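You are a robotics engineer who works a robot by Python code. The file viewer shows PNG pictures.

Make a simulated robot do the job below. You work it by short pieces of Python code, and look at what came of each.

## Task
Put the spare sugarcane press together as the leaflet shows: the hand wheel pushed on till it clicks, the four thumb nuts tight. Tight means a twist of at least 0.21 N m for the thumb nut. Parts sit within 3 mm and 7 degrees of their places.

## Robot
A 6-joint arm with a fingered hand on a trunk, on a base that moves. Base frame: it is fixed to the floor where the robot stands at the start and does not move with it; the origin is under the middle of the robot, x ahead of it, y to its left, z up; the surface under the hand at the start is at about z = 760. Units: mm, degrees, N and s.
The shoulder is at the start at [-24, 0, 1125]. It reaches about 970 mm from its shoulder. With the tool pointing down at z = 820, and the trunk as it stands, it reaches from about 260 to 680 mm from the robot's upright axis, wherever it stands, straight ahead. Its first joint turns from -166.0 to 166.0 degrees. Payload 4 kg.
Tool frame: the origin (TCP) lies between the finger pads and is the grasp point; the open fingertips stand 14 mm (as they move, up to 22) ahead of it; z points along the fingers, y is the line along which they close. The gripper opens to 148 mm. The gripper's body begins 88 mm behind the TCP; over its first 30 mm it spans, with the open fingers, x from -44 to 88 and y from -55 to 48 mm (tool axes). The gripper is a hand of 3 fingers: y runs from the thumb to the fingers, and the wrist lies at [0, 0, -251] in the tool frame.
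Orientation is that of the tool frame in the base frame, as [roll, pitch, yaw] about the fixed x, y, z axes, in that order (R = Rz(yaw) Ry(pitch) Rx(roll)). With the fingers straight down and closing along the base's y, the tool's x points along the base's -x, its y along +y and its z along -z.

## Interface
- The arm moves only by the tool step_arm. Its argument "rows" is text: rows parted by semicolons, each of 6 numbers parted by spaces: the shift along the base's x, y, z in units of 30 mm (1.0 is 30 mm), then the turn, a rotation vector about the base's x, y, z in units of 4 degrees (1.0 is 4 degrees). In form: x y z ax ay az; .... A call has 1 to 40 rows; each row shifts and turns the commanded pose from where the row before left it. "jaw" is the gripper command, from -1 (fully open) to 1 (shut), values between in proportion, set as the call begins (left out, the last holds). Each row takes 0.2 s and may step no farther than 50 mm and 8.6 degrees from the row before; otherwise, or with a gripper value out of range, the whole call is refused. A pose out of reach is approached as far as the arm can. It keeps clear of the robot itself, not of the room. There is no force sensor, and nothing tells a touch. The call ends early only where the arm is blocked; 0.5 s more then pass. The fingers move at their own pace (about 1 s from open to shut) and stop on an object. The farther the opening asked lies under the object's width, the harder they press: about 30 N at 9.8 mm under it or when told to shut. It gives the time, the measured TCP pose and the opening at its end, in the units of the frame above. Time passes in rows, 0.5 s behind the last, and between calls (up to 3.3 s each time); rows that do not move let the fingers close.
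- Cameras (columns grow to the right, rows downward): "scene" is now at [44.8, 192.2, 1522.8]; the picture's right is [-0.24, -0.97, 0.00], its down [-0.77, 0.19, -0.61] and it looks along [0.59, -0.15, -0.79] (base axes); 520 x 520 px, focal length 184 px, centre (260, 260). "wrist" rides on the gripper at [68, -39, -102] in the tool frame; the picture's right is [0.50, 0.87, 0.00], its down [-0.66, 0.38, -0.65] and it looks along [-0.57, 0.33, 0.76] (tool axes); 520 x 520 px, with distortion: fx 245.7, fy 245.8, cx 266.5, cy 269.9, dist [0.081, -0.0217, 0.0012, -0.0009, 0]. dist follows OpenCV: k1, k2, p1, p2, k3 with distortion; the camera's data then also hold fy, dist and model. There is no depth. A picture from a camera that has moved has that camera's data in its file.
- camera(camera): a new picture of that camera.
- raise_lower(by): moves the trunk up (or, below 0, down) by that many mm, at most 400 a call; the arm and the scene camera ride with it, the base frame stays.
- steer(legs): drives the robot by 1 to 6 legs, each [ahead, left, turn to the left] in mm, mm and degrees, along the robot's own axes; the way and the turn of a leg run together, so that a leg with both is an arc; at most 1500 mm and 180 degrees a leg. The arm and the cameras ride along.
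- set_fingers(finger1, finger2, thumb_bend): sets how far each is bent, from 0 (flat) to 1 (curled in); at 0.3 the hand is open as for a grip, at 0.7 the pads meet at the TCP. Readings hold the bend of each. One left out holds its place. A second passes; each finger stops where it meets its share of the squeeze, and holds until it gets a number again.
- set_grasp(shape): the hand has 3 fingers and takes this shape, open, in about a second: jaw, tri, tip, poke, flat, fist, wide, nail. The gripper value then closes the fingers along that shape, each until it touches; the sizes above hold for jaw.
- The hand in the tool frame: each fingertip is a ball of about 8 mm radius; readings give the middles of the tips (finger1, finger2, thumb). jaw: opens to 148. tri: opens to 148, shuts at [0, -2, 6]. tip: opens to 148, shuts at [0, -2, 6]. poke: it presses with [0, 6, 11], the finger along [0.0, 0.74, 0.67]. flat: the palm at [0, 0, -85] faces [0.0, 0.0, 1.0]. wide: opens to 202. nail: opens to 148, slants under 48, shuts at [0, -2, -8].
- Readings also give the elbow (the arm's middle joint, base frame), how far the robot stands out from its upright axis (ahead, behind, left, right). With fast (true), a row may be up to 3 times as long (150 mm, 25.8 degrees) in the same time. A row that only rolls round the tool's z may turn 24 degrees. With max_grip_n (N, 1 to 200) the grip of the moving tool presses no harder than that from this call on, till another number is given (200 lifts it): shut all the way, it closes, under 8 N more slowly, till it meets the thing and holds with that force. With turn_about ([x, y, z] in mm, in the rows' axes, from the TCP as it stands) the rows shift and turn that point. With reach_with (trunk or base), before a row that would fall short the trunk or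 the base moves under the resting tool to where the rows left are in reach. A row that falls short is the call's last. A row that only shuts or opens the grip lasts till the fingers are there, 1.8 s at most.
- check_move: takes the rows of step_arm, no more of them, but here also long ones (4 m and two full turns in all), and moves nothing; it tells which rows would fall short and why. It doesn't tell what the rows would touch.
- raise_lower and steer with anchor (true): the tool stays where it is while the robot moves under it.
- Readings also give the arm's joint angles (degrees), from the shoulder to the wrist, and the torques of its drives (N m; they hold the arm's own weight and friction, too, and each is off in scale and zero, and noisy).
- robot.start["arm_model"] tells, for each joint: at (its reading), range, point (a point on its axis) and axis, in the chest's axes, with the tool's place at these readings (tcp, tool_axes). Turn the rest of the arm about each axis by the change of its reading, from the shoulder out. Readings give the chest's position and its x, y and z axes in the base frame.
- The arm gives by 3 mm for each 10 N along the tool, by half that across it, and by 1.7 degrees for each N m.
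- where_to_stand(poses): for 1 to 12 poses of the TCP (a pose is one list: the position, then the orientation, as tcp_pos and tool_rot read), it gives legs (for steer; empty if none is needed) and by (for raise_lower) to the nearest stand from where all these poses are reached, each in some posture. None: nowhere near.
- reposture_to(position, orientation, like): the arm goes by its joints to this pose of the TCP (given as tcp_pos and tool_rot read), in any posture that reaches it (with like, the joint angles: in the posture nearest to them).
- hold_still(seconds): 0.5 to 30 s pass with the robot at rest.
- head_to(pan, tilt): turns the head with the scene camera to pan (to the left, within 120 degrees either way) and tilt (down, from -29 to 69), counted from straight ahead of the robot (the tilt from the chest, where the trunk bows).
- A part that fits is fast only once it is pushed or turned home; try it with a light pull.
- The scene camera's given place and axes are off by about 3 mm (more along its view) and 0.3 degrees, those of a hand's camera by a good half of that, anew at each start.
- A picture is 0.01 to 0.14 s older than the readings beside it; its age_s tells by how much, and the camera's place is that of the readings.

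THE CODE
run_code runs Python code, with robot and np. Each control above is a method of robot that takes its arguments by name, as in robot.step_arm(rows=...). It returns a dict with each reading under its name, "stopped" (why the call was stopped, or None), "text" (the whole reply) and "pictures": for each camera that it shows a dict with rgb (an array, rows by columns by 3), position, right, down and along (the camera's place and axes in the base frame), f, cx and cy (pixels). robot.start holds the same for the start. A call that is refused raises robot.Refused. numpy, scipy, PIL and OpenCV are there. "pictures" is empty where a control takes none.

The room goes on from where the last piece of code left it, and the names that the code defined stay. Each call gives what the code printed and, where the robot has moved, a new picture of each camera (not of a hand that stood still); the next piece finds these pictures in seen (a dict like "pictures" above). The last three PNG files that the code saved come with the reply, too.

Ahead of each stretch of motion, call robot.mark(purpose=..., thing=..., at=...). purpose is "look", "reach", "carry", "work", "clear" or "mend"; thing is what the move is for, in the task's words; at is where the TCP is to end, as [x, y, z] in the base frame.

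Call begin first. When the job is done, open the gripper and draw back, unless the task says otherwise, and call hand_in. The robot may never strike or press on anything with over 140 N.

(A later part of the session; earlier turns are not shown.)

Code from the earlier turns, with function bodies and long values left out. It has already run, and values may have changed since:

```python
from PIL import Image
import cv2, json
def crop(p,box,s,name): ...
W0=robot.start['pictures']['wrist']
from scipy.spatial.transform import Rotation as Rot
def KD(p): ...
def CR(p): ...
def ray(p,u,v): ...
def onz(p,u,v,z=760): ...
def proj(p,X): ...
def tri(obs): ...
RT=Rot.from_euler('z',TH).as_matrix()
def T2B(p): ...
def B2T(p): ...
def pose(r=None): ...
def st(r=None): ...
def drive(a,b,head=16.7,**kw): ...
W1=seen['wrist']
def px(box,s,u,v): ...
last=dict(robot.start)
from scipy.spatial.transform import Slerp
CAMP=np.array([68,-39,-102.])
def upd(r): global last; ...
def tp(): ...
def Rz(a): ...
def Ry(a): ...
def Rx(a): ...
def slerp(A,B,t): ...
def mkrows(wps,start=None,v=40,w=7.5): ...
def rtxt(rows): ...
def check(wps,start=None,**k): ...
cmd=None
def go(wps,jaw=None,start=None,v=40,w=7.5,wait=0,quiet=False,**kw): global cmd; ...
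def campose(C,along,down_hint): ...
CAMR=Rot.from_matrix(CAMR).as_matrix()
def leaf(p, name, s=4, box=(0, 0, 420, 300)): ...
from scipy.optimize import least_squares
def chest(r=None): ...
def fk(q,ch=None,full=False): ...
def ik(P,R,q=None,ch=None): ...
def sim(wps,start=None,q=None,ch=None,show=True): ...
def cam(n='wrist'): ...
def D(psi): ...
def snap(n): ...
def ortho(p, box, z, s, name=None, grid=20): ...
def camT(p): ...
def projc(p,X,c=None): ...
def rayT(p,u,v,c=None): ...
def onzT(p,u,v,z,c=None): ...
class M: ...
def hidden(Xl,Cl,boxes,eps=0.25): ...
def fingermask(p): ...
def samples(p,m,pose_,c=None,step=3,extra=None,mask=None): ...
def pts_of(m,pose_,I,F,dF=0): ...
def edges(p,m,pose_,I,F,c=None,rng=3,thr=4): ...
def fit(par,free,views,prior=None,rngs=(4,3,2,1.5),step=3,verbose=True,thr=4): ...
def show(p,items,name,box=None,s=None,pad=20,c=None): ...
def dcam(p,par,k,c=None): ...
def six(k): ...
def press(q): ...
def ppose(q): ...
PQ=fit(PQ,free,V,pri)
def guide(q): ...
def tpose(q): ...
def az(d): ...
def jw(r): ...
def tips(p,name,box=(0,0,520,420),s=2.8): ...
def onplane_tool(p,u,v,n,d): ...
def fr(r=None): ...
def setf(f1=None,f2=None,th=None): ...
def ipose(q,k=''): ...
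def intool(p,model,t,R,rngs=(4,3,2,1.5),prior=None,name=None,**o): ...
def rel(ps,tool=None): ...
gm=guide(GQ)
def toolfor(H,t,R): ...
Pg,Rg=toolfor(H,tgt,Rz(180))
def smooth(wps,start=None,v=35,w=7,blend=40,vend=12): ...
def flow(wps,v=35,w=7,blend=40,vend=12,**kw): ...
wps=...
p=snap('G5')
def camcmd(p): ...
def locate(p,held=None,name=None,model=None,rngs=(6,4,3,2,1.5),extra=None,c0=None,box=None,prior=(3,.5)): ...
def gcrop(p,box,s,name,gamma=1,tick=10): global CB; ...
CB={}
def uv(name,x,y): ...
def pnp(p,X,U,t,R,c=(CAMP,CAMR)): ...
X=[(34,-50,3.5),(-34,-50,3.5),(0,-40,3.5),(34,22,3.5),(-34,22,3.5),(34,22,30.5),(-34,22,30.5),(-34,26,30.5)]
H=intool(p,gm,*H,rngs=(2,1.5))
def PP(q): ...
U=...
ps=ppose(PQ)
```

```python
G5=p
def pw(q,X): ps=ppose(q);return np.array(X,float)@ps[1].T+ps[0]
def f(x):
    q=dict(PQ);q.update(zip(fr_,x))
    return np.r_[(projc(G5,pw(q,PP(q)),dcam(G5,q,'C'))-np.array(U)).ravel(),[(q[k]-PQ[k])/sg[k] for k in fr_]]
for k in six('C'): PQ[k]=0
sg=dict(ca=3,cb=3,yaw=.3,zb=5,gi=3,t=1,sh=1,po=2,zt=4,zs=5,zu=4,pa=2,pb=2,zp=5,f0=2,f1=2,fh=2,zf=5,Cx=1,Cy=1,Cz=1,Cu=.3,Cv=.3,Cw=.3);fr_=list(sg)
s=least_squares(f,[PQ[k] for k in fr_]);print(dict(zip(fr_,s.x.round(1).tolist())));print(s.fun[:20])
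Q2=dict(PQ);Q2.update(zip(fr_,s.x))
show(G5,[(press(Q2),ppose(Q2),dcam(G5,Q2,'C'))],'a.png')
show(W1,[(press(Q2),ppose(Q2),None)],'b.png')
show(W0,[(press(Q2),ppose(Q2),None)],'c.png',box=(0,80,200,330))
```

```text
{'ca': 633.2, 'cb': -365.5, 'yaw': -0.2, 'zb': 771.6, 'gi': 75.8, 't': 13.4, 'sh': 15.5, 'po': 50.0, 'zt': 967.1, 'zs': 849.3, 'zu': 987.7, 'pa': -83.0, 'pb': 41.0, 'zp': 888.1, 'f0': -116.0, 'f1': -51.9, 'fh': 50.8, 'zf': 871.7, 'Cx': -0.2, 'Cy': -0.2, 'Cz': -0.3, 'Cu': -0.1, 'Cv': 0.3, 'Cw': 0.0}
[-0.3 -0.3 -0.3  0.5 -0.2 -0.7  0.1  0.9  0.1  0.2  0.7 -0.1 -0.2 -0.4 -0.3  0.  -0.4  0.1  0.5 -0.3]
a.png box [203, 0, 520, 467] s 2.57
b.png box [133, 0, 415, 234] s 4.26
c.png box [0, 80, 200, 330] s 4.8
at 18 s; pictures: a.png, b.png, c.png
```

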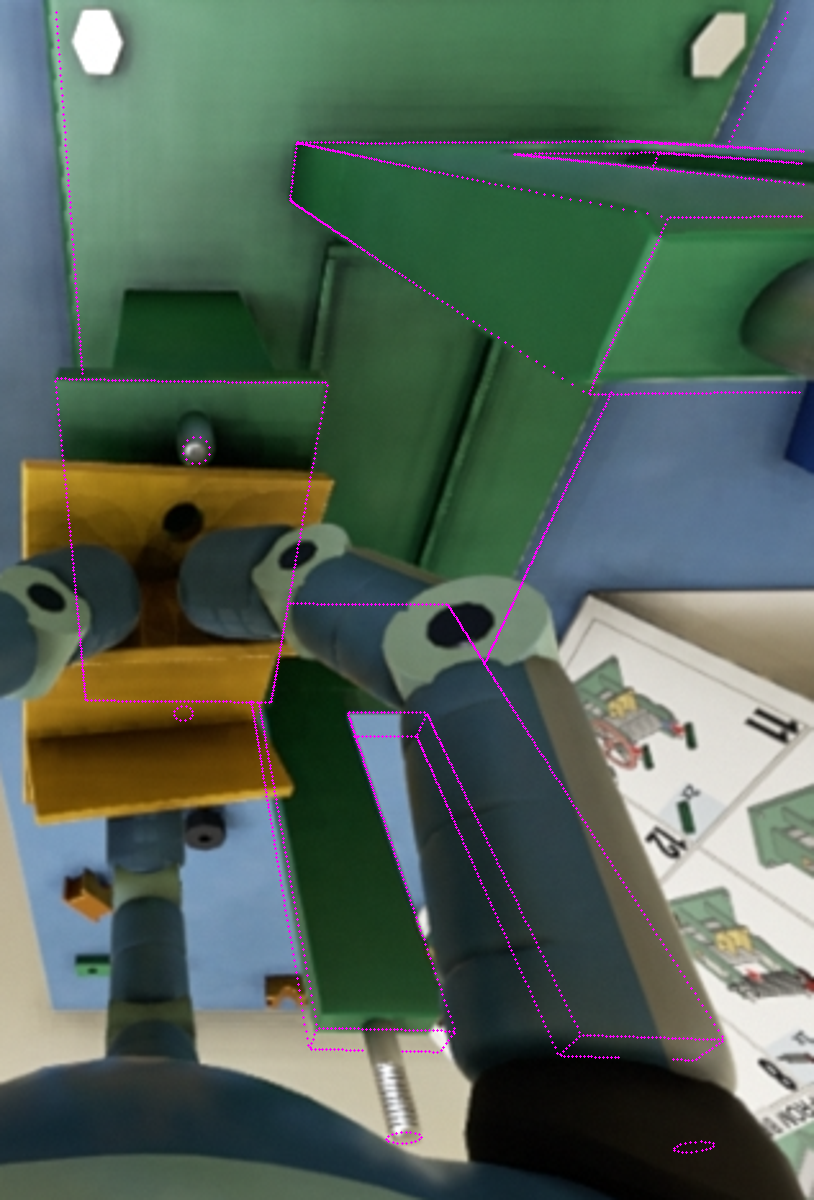

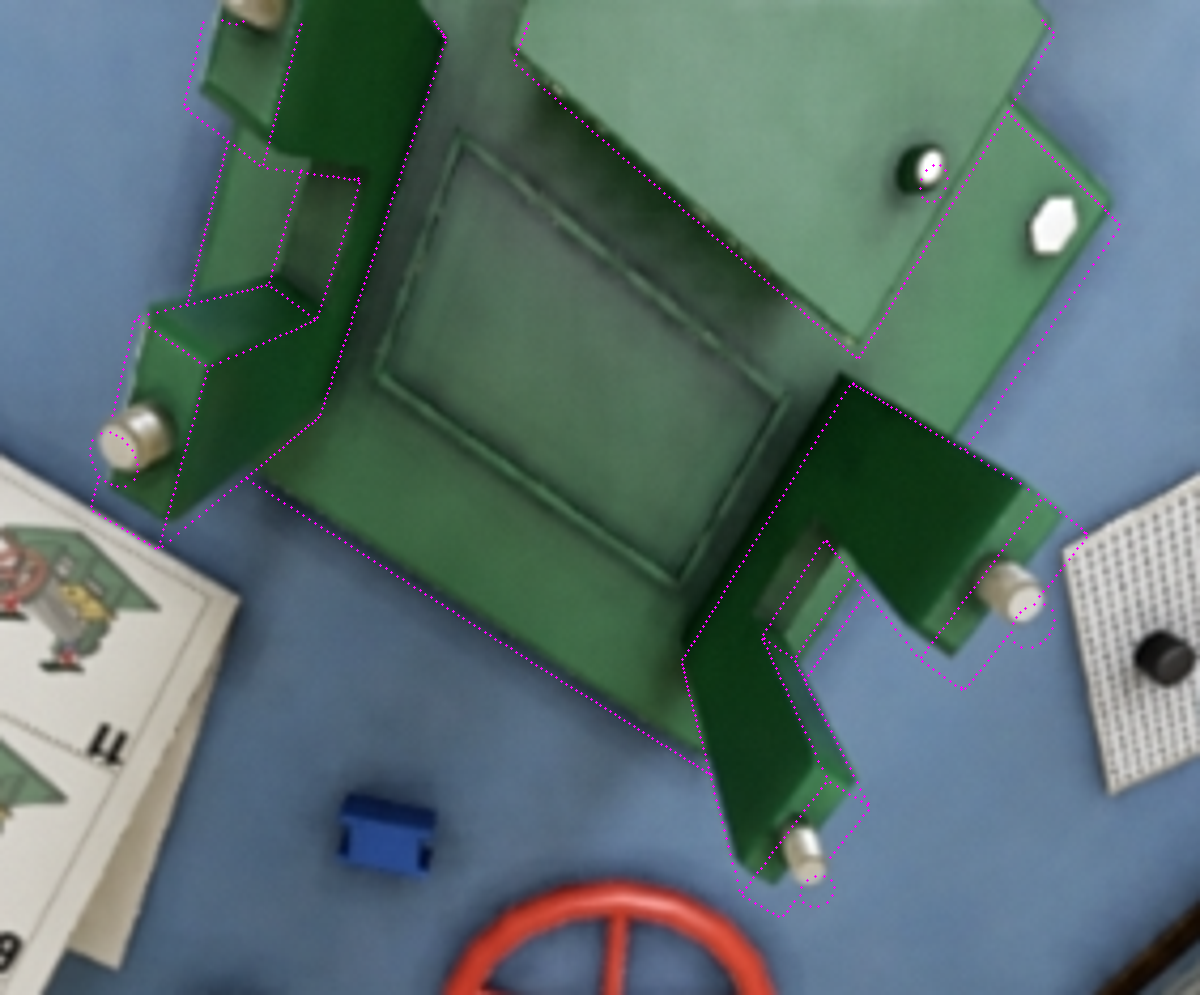

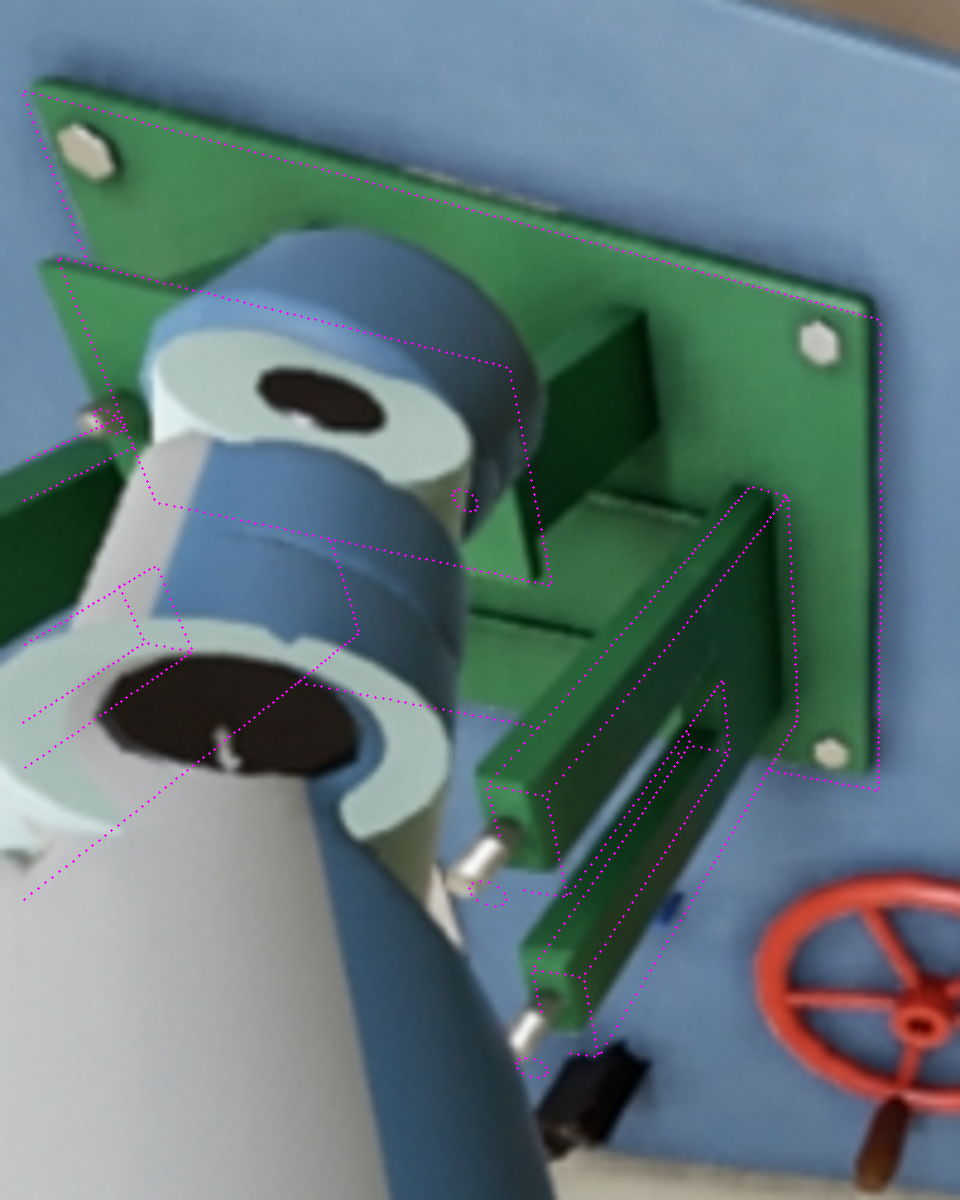

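```python
def mcam(p,q,k,base=None):
    # camera = reported pose (+ per picture noise k) composed with mount error M (tool frame)
    C,Rc=base if base is not None else camT(p)
    Rt=Rc@CAMR0.T;Pt=C-Rt@CAMP0
    Pt=Pt+[q[k+'x'],q[k+'y'],q[k+'z']];Rt=Rot.from_rotvec(np.radians([q[k+'u'],q[k+'v'],q[k+'w']])).as_matrix()@Rt
    t,R=ipose(q,'M');return Pt+Rt@(CAMP0+t),Rt@R@CAMR0
CAMP0=CAMP.copy();CAMR0=CAMR.copy()
def press(q):
    m=M();zb=q['zb'];gi=q['gi'];go_=gi+q['t'];sh=q['sh'];po=q['po'];zt=q['zt'];zs=q['zs'];cb=q['cw'];ca=q['cs'];zc=zt-q['ch']
    m.cube(q['a0'],q['a1'],-q['bh'],q['bh'],zb-10,zb,bottom=False,vert=False)
    for s in (1,-1):
        for y in (gi,go_):
            m.poly([(a,s*y,z) for a,z in [(-sh,zc),(-sh,zs),(sh,zs),(sh,zc)]],False)
            m.poly([(a,s*y,z) for a,z in [(-po,zc),(-po,zb),(po,zb),(po,zc)]],False)
        for a,z in [(-po,zb),(po,zb),(-sh,zs),(sh,zs)]: m.seg.append((np.array([a,s*gi,z]),np.array([a,s*go_,z])))
        for e in (1,-1):
            top=[(e*(sh+ca),s*(gi+cb),zt),(e*po,s*(gi+cb),zt),(e*po,s*(go_-cb),zt),(e*(sh+ca),s*(go_-cb),zt)]
            m.poly(top)
            m.occ(e*sh,e*po,s*gi,s*go_,zb,zc);m.occ(e*(sh+ca),e*po,s*(gi+cb),s*(go_-cb),zb,zt)
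            m.circ((e*q['sa'],s*(gi+go_)/2,q['zu']),q['sr']);m.occ(e*q['sa']-4,e*q['sa']+4,s*(gi+go_)/2-4,s*(gi+go_)/2+4,zt,q['zu']-.5)
            for d in (1,-1): pass
        m.occ(-po,po,s*gi,s*go_,zb,zs)
    m.cube(q['f0'],q['f1'],-q['fh'],q['fh'],q['zf']-5,q['zf'],bottom=False,vert=False)
    return m
PQ.update(cw=1,cs=1,ch=4,sr=3.6)
for k in six('M')+six('A')+six('B')+six('C'): PQ[k]=0
def b1(x,y): return np.array([133+x/4.26-.5,y/4.26-.5])
def b0(x,y): return np.array([x/6-.5,80+y/6-.5])
def OB(q):
    g=q['gi'];o=g+q['t'];m_=(g+o)/2;po=q['po'];sh=q['sh'];zb=q['zb'];zs=q['zs'];zf=q['zf'];fh=q['fh']
    return [(W1,'B',[((q['a0'],q['bh'],zb),b1(1112,203)),((q['f1'],fh,zf),b1(856,345)),((q['f1'],-fh,zf),b1(516,47)),((q['f0'],fh,zf),b1(1050,20)),((-po,g,zb),b1(840,374)),((po,g,zb),b1(684,638)),((-po,-g,zb),b1(446,38)),((po,-g,zb),b1(328,398)),((q['pa'],q['pb'],q['zp']),b1(929,166)),((-q['sa'],m_,q['zu']),b1(1024,601)),((q['sa'],m_,q['zu']),b1(809,868)),((q['sa'],-m_,q['zu']),b1(119,451)),((-sh,-g,zs),b1(368,166)),((sh,-g,zs),b1(325,306)),((-sh,g,zs),b1(818,517)),((sh,g,zs),b1(756,616))]),
     (W0,'A',[((q['a0'],-q['bh'],zb),b0(40,105)),((q['a0'],q['bh'],zb),b0(1083,381)),((q['a1'],q['bh'],zb),b0(1084,966)),((q['f0'],-fh,zf),b0(48,333)),((q['f1'],fh,zf),b0(667,728)),((q['pa'],-q['pb'],q['zp']),b0(115,527)),((-po,g,zb),b0(921,606)),((-po,o,zb),b0(963,617)),((po,o,zb),b0(977,883)),((-q['sa'],m_,q['zu']),b0(576,1107)),((sh,o,zs),b0(893,912))]),
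     (G5,'C',[((-po,o,zb),U[0]),((-po,g,zb),U[1]),((q['f0'],fh,zf),U[2]),((q['f1'],fh,zf),U[3]),((q['pa'],q['pb'],q['zp']),U[4]),((-po,-o+q['cw'],q['zt']),U[5]),((-sh,-o,zs),U[6]),((-q['sa'],-m_,q['zu']),U[7]),((-po,o-q['cw'],q['zt']),U[8]),((-po,g+q['cw'],q['zt']),U[9])])]
sg=dict(ca=9,cb=9,yaw=.5,zb=9,gi=5,t=2,sh=2,po=3,zt=9,zs=9,zu=9,pa=4,pb=4,zp=9,f0=4,f1=4,fh=3,zf=9,a0=5,a1=5,bh=5,sa=3)
for k in 'ABC':
    for n in six(k): sg[n]=.8 if n[1] in 'xyz' else .1
for n in six('M'): sg[n]=1.7 if n[1] in 'xyz' else .2
fr_=list(sg)
def f(x):
    q=dict(PQ);q.update(zip(fr_,x));out=[]
    for pp,k,ob in OB(q): out.append((projc(pp,pw(q,[o[0] for o in ob]),mcam(pp,q,k))-np.array([o[1] for o in ob])).ravel()/.6)
    return np.r_[np.concatenate(out),[(q[k]-PQ[k])/sg[k] for k in fr_]]
s=least_squares(f,[PQ[k] for k in fr_]);print(dict(zip(fr_,s.x.round(2).tolist())));print(s.fun[:74]*.6)
Q2=dict(PQ);Q2.update(zip(fr_,s.x))
show(G5,[(press(Q2),ppose(Q2),mcam(G5,Q2,'C'))],'a.png')
```

```text
{'ca': 633.15, 'cb': -365.09, 'yaw': -0.06, 'zb': 771.47, 'gi': 72.84, 't': 12.59, 'sh': 14.61, 'po': 46.93, 'zt': 965.32, 'zs': 845.45, 'zu': 989.1, 'pa': -81.1, 'pb': 39.78, 'zp': 892.44, 'f0': -112.55, 'f1': -50.89, 'fh': 49.27, 'zf': 877.06, 'a0': -119.26, 'a1': 76.29, 'bh': 118.6, 'sa': 32.69, 'Ax': -0.2, 'Ay': 0.22, 'Az': -0.18, 'Au': 0.01, 'Av': 0.05, 'Aw': 0.02, 'Bx': 0.19, 'By': 0.2, 'Bz': 0.34, 'Bu': 0.0, 'Bv': 0.02, 'Bw': 0.04, 'Cx': 0.0, 'Cy': -0.44, 'Cz': -0.24, 'Cu': -0.09, 'Cv': 0.07, 'Cw': -0.08, 'Mx': -1.42, 'My': 2.52, 'Mz': 0.41, 'Mu': -0.0, 'Mv': -0.23, 'Mw': 0.03}
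[ 0.3 -0.2  0.2 -0.5 -0.7 -0.3  0.  -0.2  0.1 -0.6 -0.9  0.3  0.5  0.3  0.1 -0.1  0.3 -0.1  0.2 -0.  -0.2  1.3  0.4 -0.3  0.   1.5  0.3 -0.4 -0.8  0.5 -0.2
 -0.8 -0.6  0.3 -0.7  0.6 -0.2  0.2  0.4 -0.5 -0.5  0.4  0.2  0.2  0.1 -0.6  0.5 -0.6  0.8 -0.7 -0.1 -0.1  0.6  0.8  0.2  0.   0.4 -0.4  0.3 -0.5  0.3  0.5
  0.1 -0.   1.   0.5 -3.3  1.3  0.6 -0.3 -0.7  0.1  0.5 -0.4]
a.png box [202, 0, 520, 466] s 2.58
at 18 s; pictures: a.png
```

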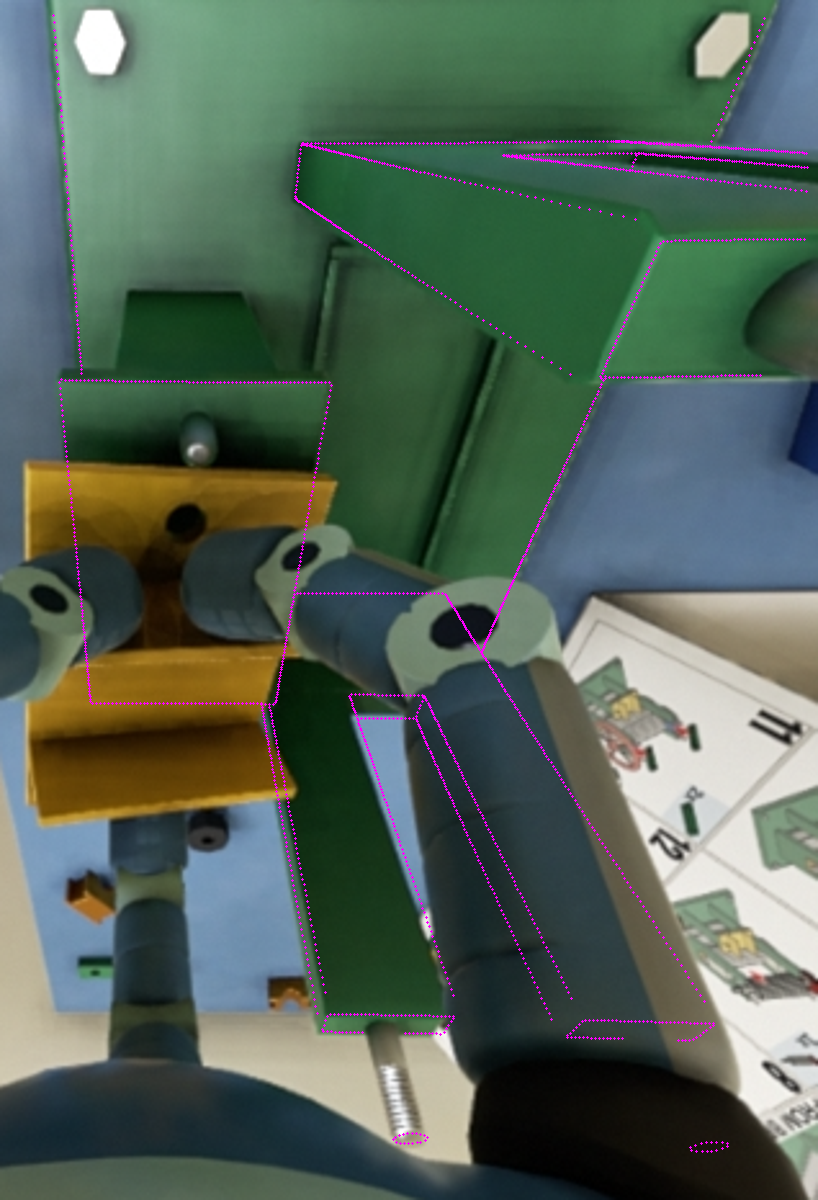

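```python
Q2['sh']=15.5
pri={}
for k in 'ABC':
    for n in six(k): pri[n]=(0,.8 if n[1] in 'xyz' else .1)
for n in six('M'): pri[n]=(0,1.7 if n[1] in 'xyz' else .2)
pri.update(zb=(771,1),ch=(4,1),cs=(1,.5),cw=(1,.5))
Rt=camT(G5)[1]@CAMR.T;Pt=camT(G5)[0]-Rt@CAMP
ex=dict(extra=[(gm,(Pt+Rt@H[0],Rt@H[1]))])
V=[(W0,lambda q:(press(q),ppose(q),mcam(W0,q,'A'))),(W1,lambda q:(press(q),ppose(q),mcam(W1,q,'B'))),(G5,lambda q:(press(q),ppose(q),mcam(G5,q,'C')),ex)]
free=[k for k in fr_ if k not in('pa','pb','zp')]+['cw','cs','ch']
Q3=fit(Q2,free,V,pri,rngs=(2.5,2,1.5))
show(G5,[V[2][1](Q3)],'a.png');show(W1,[V[1][1](Q3)],'b.png')
```

```text
ca=632.83(0.68) cb=-364.92(0.68) yaw=-0.05(0.16) zb=771.01(0.91) gi=72.30(0.21) t=14.01(0.09) sh=15.69(0.11) po=46.96(0.16) zt=966.48(0.98) zs=843.47(1.09) zu=988.62(1.14) f0=-112.42(0.38) f1=-50.95(0.19) fh=49.28(0.17) zf=878.84(0.94) a0=-119.17(0.36) a1=78.68(0.36) bh=119.99(0.35) sa=32.25(0.27) Ax=-0.22(0.71) Ay=0.32(0.71) Az=-0.11(0.65) Au=0.02(0.08) Av=-0.04(0.08) Aw=0.05(0.07) Bx=0.18(0.72) By=0.14(0.71) Bz=-0.26(0.57) Bu=0.06(0.07) Bv=0.02(0.07) Bw=-0.08(0.07) Cx=0.04(0.77) Cy=-0.46(0.77) Cz=0.36(0.57) Cu=0.03(0.07) Cv=0.13(0.07) Cw=0.02(0.07) Mx=-1.20(0.61) My=2.92(0.60) Mz=0.03(1.20) Mu=0.08(0.06) Mv=-0.22(0.07) Mw=0.00(0.15) cw=1.34(0.05) cs=0.53(0.21) ch=4.00(1.00) | n [294, 514, 554] rms 0.26
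a.png box [202, 0, 520, 464] s 2.59
b.png box [135, 0, 414, 227] s 4.3
at 18 s; pictures: a.png, b.png
```

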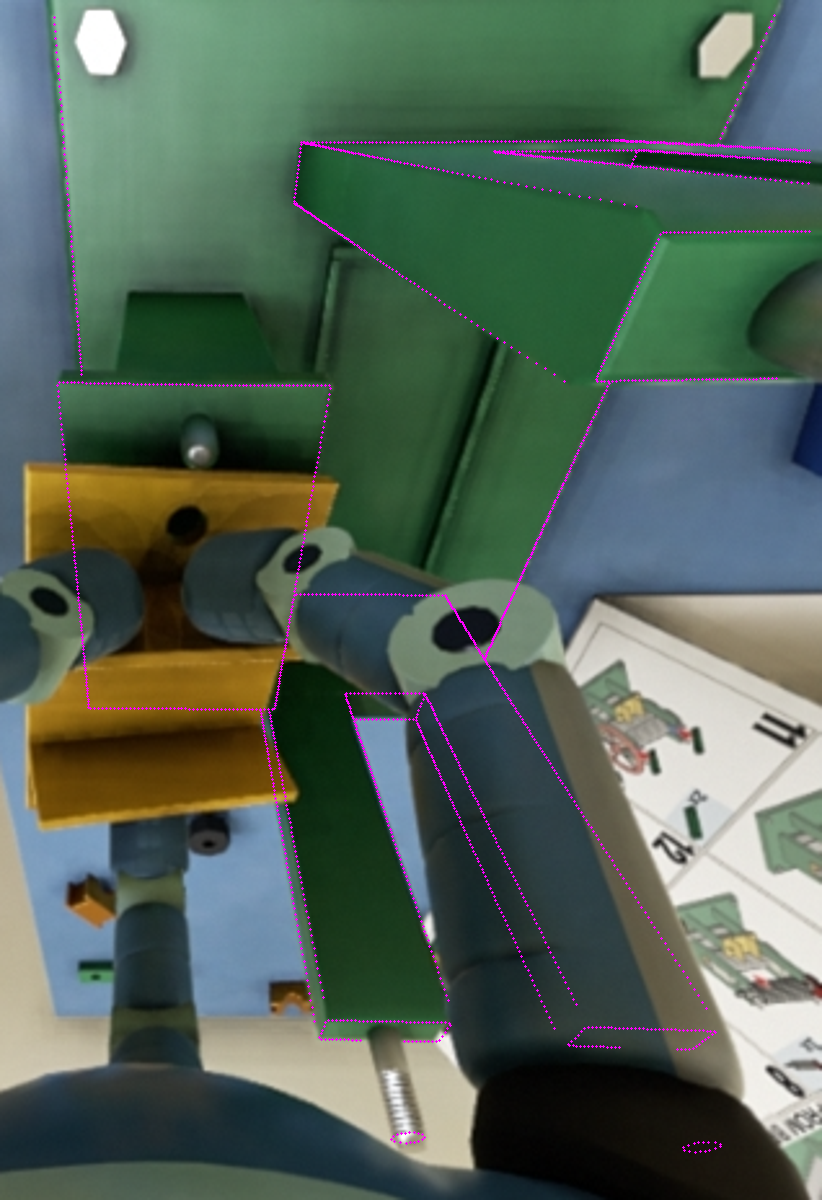

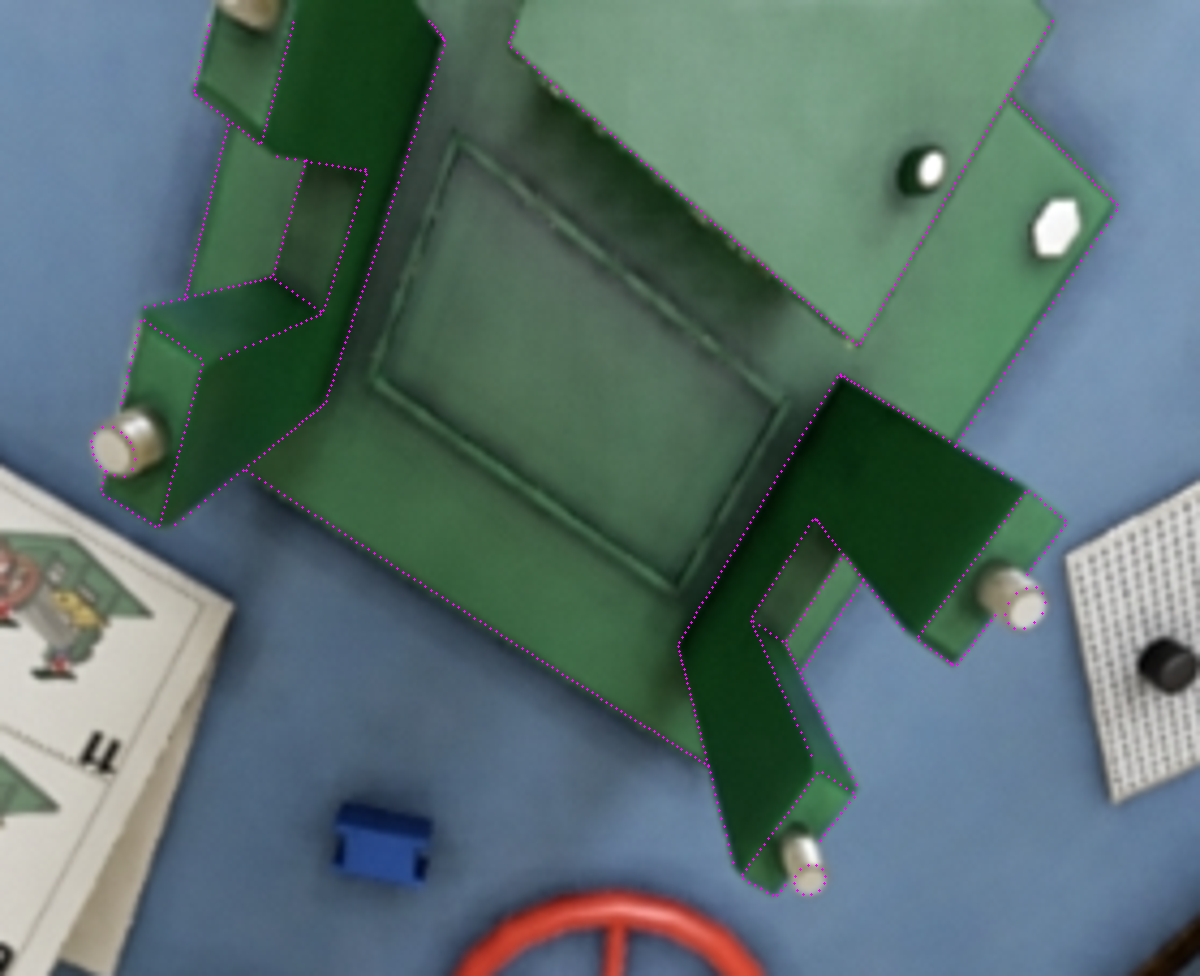

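```python
PQ=dict(Q3);PQ.update(pa=-81.4,pb=40,zp=893)
def setmount(t,rv):
    global CAMP,CAMR
    CAMP=CAMP0+t;CAMR=Rot.from_rotvec(np.radians(rv)).as_matrix()@CAMR0
setmount(np.array([-1.2,2.9,0.]),[.08,-.22,0])
def rawT(p):
    U_,_,Vt=np.linalg.svd(CR(p));return B2T(p['position']),RT.T@(U_@Vt)
def camT(p):
    C,Rc=rawT(p)
    if 'dist' not in p: return C,Rc
    Rt=Rc@CAMR0.T;Pt=C-Rt@CAMP0
    return Pt+Rt@CAMP,Rt@CAMR
def mcam(p,q,k):
    C,Rc=rawT(p);Rt=Rc@CAMR0.T;Pt=C-Rt@CAMP0
    Pt=Pt+[q[k+'x'],q[k+'y'],q[k+'z']];Rt=Rot.from_rotvec(np.radians([q[k+'u'],q[k+'v'],q[k+'w']])).as_matrix()@Rt
    t,R=ipose(q,'M');return Pt+Rt@(CAMP0+t),Rt@R@CAMR0
H=intool(G5,gm,H[0]+[-1.2,2.9,0],H[1],rngs=(2,1.5))
locate(G5,(gm,H),rngs=(3,2,1.5))
def aim(p,H,t,R):
    """commanded tool pose that brings the held part (H) to (t,R) in the press frame, from picture p"""
    ps=ppose(PQ);Pw,Rw=toolfor(H,ps[1]@np.array(t,float)+ps[0],ps[1]@R)
    Pl,Rl=p['loc'];Pc,Rc=p['cmd']
    return Pw-(Pl-Pc),Rc@Rl.T@Rw
Pg,Rg=aim(G5,H,(PQ['pa'],0,898),Rz(180));print(Pg,Rot.from_matrix(Rg).as_euler('xyz',degrees=True),Pg+Rg@CAMP)
mid=toolfor(H,[548,-365,905],Rz(180))
sim([(Pg,Rg)])
r=go([(Pg+[0,0,4],Rg,8),(Pg,Rg)],start=cmd,w=5)
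p=snap('G6');print(fr())
H=intool(p,gm,*H)
locate(p,(gm,H),'a.png',rngs=(4,3,2,1.5),box=(170,100,400,360));
```

```text
x=-22.92(0.10) y=12.74(0.13) z=30.64(0.13) u=0.13(0.27) v=-0.24(0.17) w=-0.20(0.18) | n [407] rms 0.33
Ax=0.27(0.09) Ay=-0.52(0.05) Az=0.38(0.10) Au=0.02(0.02) Av=0.14(0.02) Aw=0.02(0.03) | n [540] rms 0.26
tool [ 543.7 -349.1  933.2] tool-cmd [0.06, -0.06, -0.05] [0.05, -0.22, 0.03]
held rel press [-88.93, -10.71, 902.74] [1.47, -14.24, 172.67]
[ 540.4 -339.3  927.4] [166.9  -6.3  68.7] [ 506.7 -265.7 1025.4]
[ 540.4 -339.3  927.4] [ -4.8   7.9 142.7  -7.    7.4  34. ] 
t 19.6 tcpT [ 539.8 -338.7  928.3] rotT [166.8  -6.3  68.4] w 8.2 J [-4.9, 7.7, 0.0, 142.7, -8.6, 7.5, 36.0] base [ 200.1 -370. ] 17.2 chest [ 149.2 -370.9 1129.8] [-275.0, 42.0]
  err [-0.6  0.6  0.9] [-0.1 -0.1 -0.3]
G6 camTCP-cmd [-0.3  2.7  0.9] [ 0.1 -0.4 -0.1] fk-cmd [ 0.7 -0.3  1. ]
[[15.7  5. ]
 [57.3  5.3]
 [12.5  3.8]]
x=-23.36(0.10) y=11.44(0.14) z=30.47(0.13) u=1.54(0.25) v=-1.11(0.18) w=0.59(0.19) | n [381] rms 0.32
Ax=-0.87(0.14) Ay=-0.08(0.07) Az=-1.13(0.08) Au=-0.03(0.02) Av=0.19(0.04) Aw=-0.02(0.03) | n [638] rms 0.24
tool [ 540.8 -339.3  927.7] tool-cmd [0.35, 0.05, 0.36] [-0.1, -0.01, -0.16]
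held rel press [-82.66, 0.07, 898.27] [0.46, -2.06, 179.14]
a.png box [170, 100, 400, 360] s 4.62
at 20 s; pictures: scene, wrist, a.png
```

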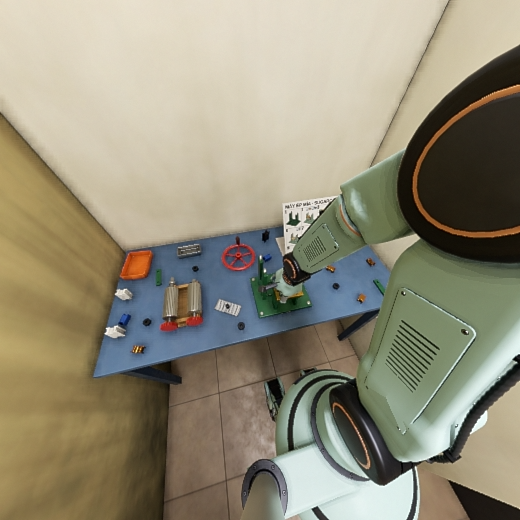

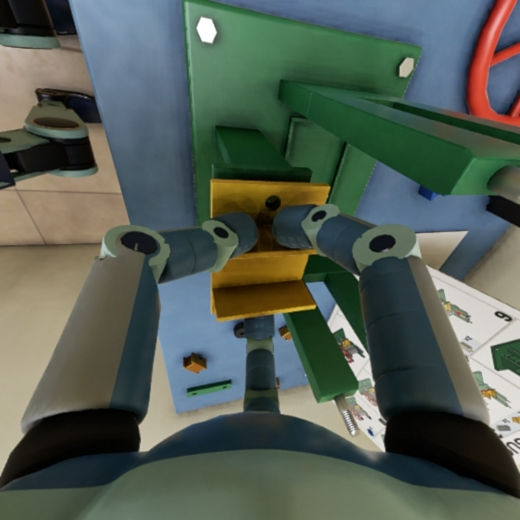

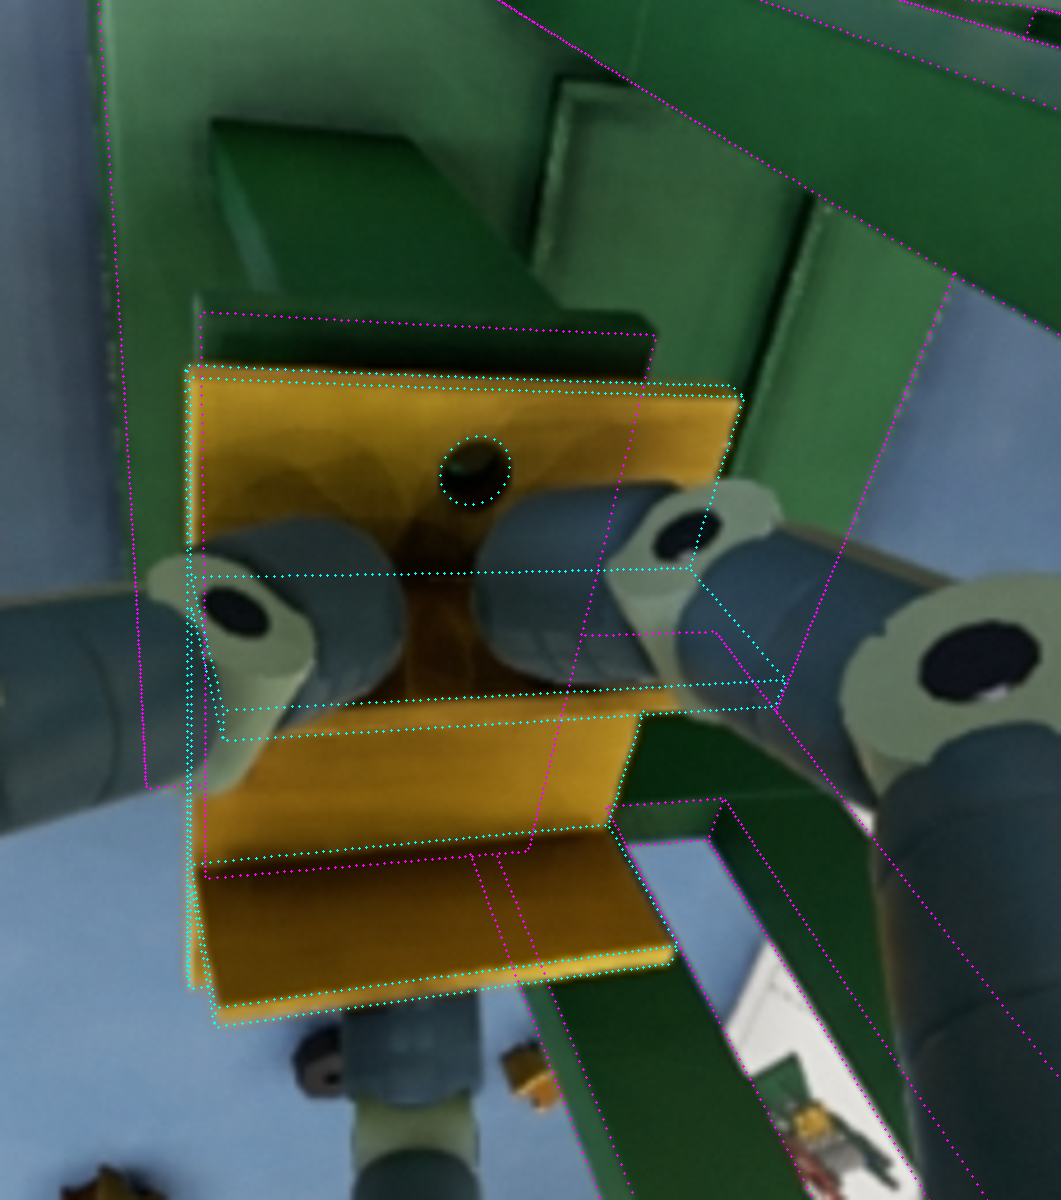

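```python
Pg,Rg=aim(p,H,(PQ['pa'],0,896),Rz(180))
r=go([(Pg,Rg),(Pg-[0,0,13],Rg,4.5)],start=cmd)
p=snap('G7');print(fr())
H=intool(p,gm,*H)
locate(p,(gm,H),'a.png',rngs=(4,3,2,1.5),box=(170,100,400,360),c0=camcmd(p));
```

```text
t 20.9 tcpT [ 540.3 -340.6  912.9] rotT [165.   -7.6  69.6] w 8.2 J [-4.1, 10.1, 0.0, 144.6, -7.0, 0.9, 32.8] base [ 200.1 -370. ] 17.2 chest [ 149.2 -370.8 1129.8] [-275.0, 42.0]
  err [ 0.  -0.8  1. ] [ 0.1 -0.2 -0.1]
G7 camTCP-cmd [-0.8  2.4  1.2] [ 0.3 -0.3  0. ] fk-cmd [ 1.4 -0.6  1.5]
[[15.7  5. ]
 [57.3  5.3]
 [12.5  3.8]]
x=-23.35(0.10) y=11.07(0.15) z=30.38(0.14) u=0.33(0.26) v=0.16(0.19) w=0.09(0.20) | n [404] rms 0.32
Ax=0.60(0.15) Ay=-0.11(0.06) Az=0.40(0.08) Au=0.08(0.02) Av=-0.04(0.04) Aw=-0.01(0.03) | n [626] rms 0.25
tool [ 540.9 -339.8  912.3] tool-cmd [0.66, 0.02, 0.34] [0.08, -0.04, -0.01]
held rel press [-81.36, 0.23, 882.89] [-0.47, -0.23, -179.85]
a.png box [170, 100, 400, 360] s 4.62
at 21 s; pictures: scene, wrist, a.png
```

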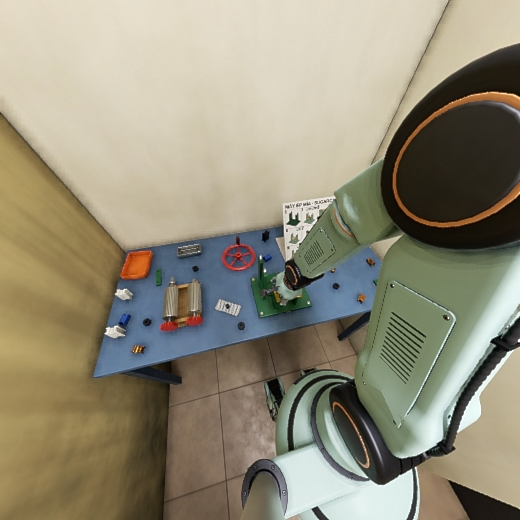

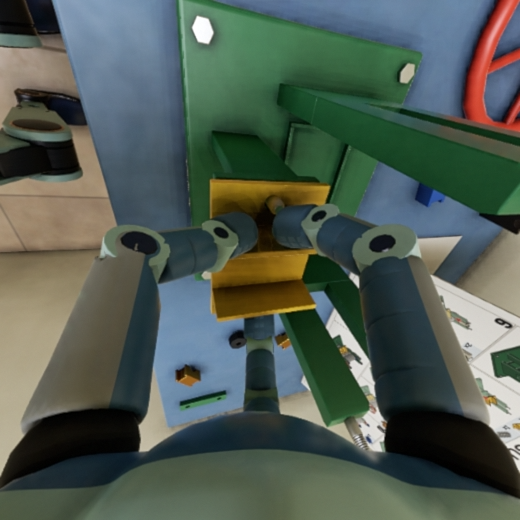

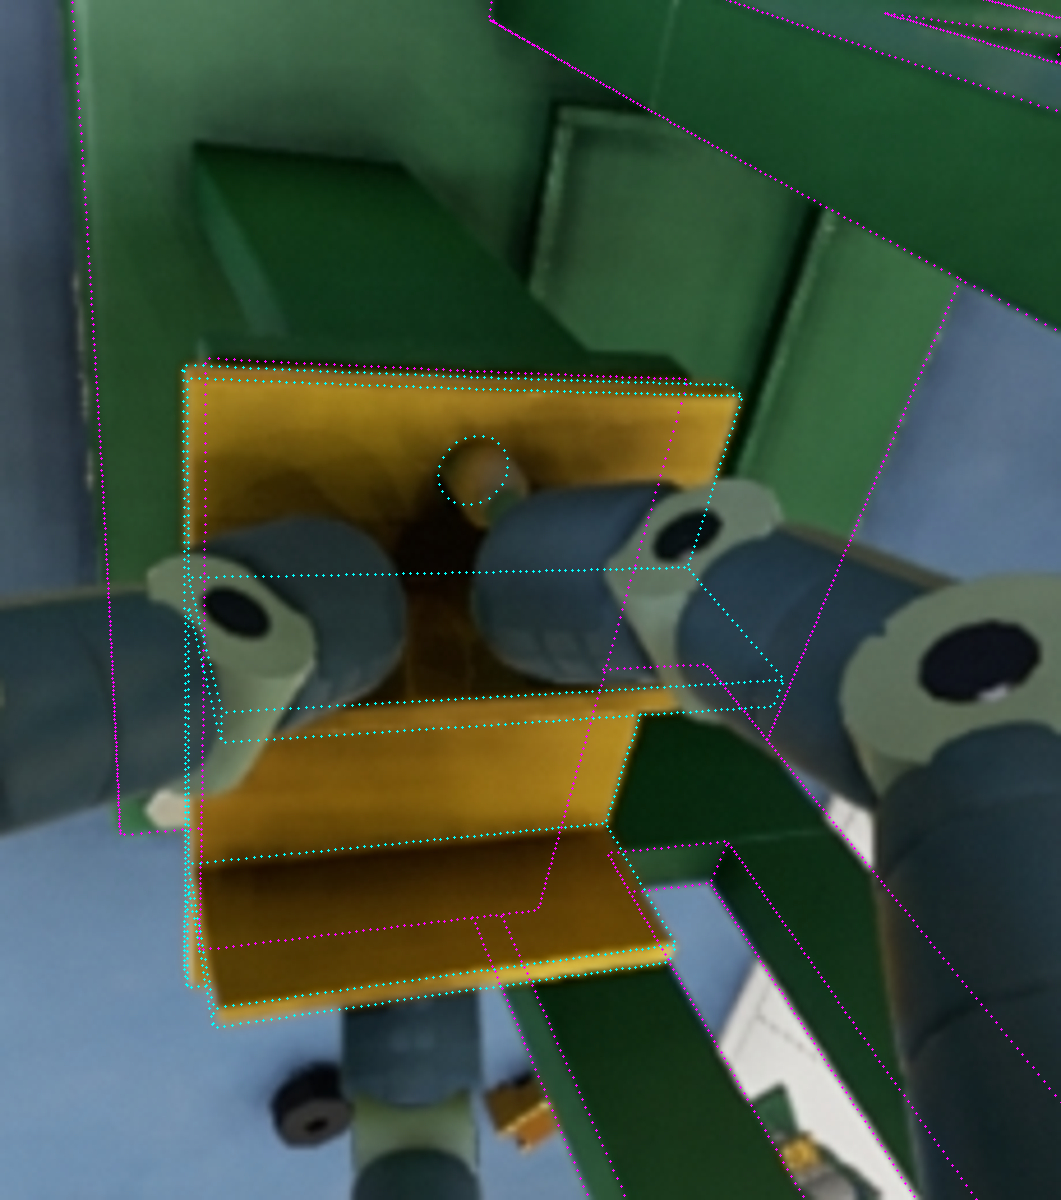

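```python
r=go([(cmd[0]-[0,0,3],None)],start=cmd)
robot.mark(purpose='clear',thing='yellow feed guide',at=T2B([540,-300,1060]).tolist())
r=setf(.58,.39,.58)
wps=[(cmd[0]+[-8,0,45],None),([535,-330,1060],D(-90))]
sim(wps)
r=flow(wps)
p=snap('G8')
locate(p,None,rngs=(4,3,2,1.5),c0=camcmd(p),extra=[(gm,(pw(PQ,[PQ['pa'],0,PQ['zf']]),np.eye(3)))])
q=dict(x=PQ['ca']+PQ['pa'],y=PQ['cb'],z=PQ['zf'],u=0,v=0,w=0)
q=fit(q,list(q),[(p,lambda q:(gm,ipose(q),p['cloc']))],step=1.5)
show(p,[(press(PQ),ppose(PQ)),(gm,ipose(q))],'a.png',c=p['cloc'])
for z in (700,760,820): print(onzT(G5,24,185,z),onzT(G5,115,172,z),onzT(G5,115,172,z-250))
```

```text
t 21.4 tcpT [ 540.  -339.4  910.8] rotT [164.9  -7.7  69.7] w 8.3 J [-4.1, 10.5, 0.0, 144.7, -7.8, 0.4, 33.5] base [ 200.1 -370. ] 17.2 chest [ 149.  -370.5 1129.9] [-275.0, 42.0]
  err [-0.2  0.4  1.9] [ 0.1 -0.3 -0.1]
bend [0.57, 0.39, 0.56] r,z [[31.5, 5.6], [65.3, 6.4], [32.4, 5.5]] w 39.7
[ 532.3 -339.8  953.9] [ -4.4   1.8 145.   -0.9   8.8  26.9] 
[ 535. -330. 1060.] [ -6.6  -3.5 124.5  -1.1  51.4   7.6] 
t 24.9 tcpT [ 535.  -330.9 1061.5] rotT [179.8  -0.2  89.8] w 40.0 J [-6.2, -3.6, 0.0, 124.3, -0.7, 51.4, 7.2] base [ 200.1 -370. ] 17.2 chest [ 149.2 -370.9 1129.8] [-275.0, 42.0]
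  err [-0.  -0.9  1.5] [ 0.2 -0.2 -0.2]
G8 camTCP-cmd [-0.8  0.1  0.9] [ 0.7 -0.2 -0.1] fk-cmd [ 2.  -0.8  1.9]
Ax=1.09(0.48) Ay=-1.34(0.28) Az=1.54(0.27) Au=0.36(0.04) Av=-0.23(0.08) Aw=0.12(0.06) | n [496] rms 0.27
tool [ 536.6 -330.6 1061.3] tool-cmd [1.65, -0.63, 1.27] [0.36, -0.23, 0.12]
x=551.62(0.09) y=-365.21(0.15) z=882.26(0.36) u=-0.19(0.16) v=-0.49(0.41) w=0.57(0.12) | n [565] rms 0.23
a.png box [188, 15, 459, 347] s 3.61
[ 228.1 -419.4  700. ] [ 350.5 -398.3  700. ] [ 206.1 -492.7  450. ]
[ 284.7 -393.   760. ] [ 385.2 -375.6  760. ] [ 240.7 -470.   510. ]
[ 341.4 -366.5  820. ] [ 419.9 -353.   820. ] [ 275.4 -447.4  570. ]
at 25 s; pictures: scene, wrist, a.png
```

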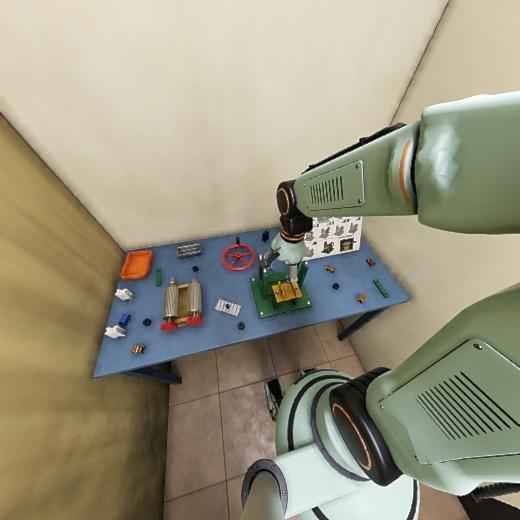

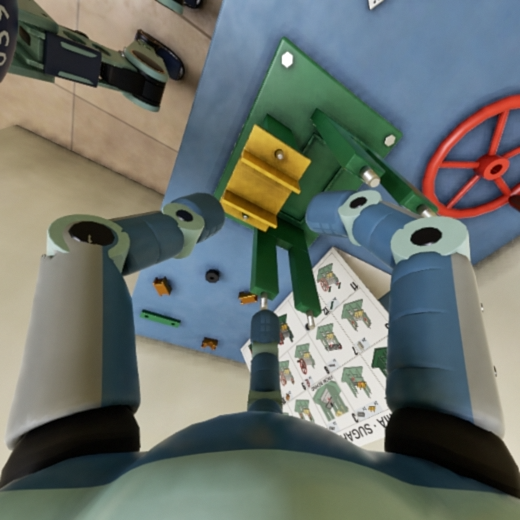

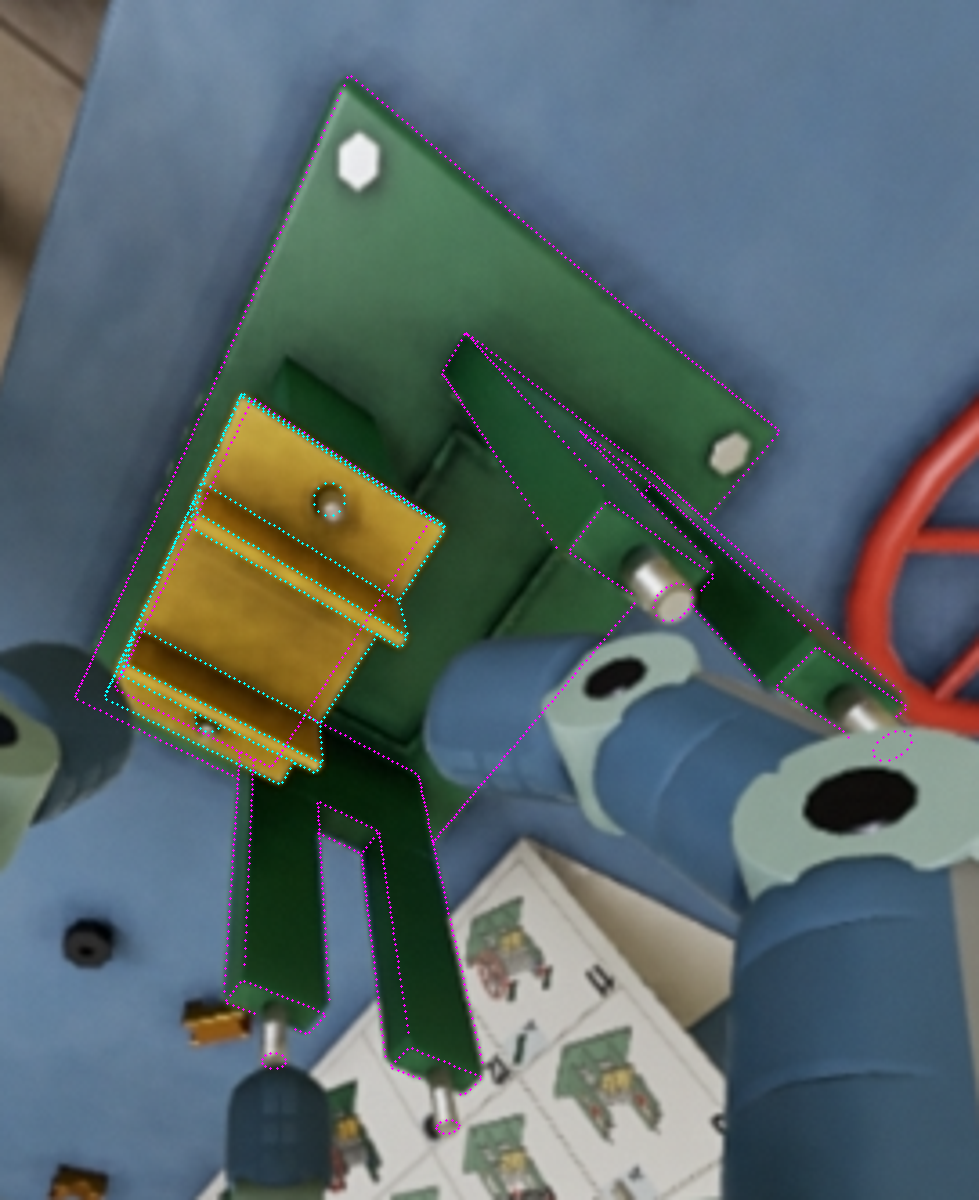

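```python
S2=seen['scene']
ortho(W0,(440,1060,-280,400),760,2,'a.png',40)
ortho(W1,(760,1060,-450,160),760,2.5,'b.png',40)
for u,v in [(168,420),(166,500),(172,385)]: print('floor/wall',onzT(S2,u,v,0))
print(onzT(S2,94,377,760),onzT(S2,125,250,760))
```

```text
floor/wall [288.  404.3   0. ]
floor/wall [-38.5 394.    0. ]
floor/wall [471.  389.3   0. ]
[446.2 374.2 760. ] [1052.8  387.7  760. ]
at 25 s; pictures: a.png, b.png
```

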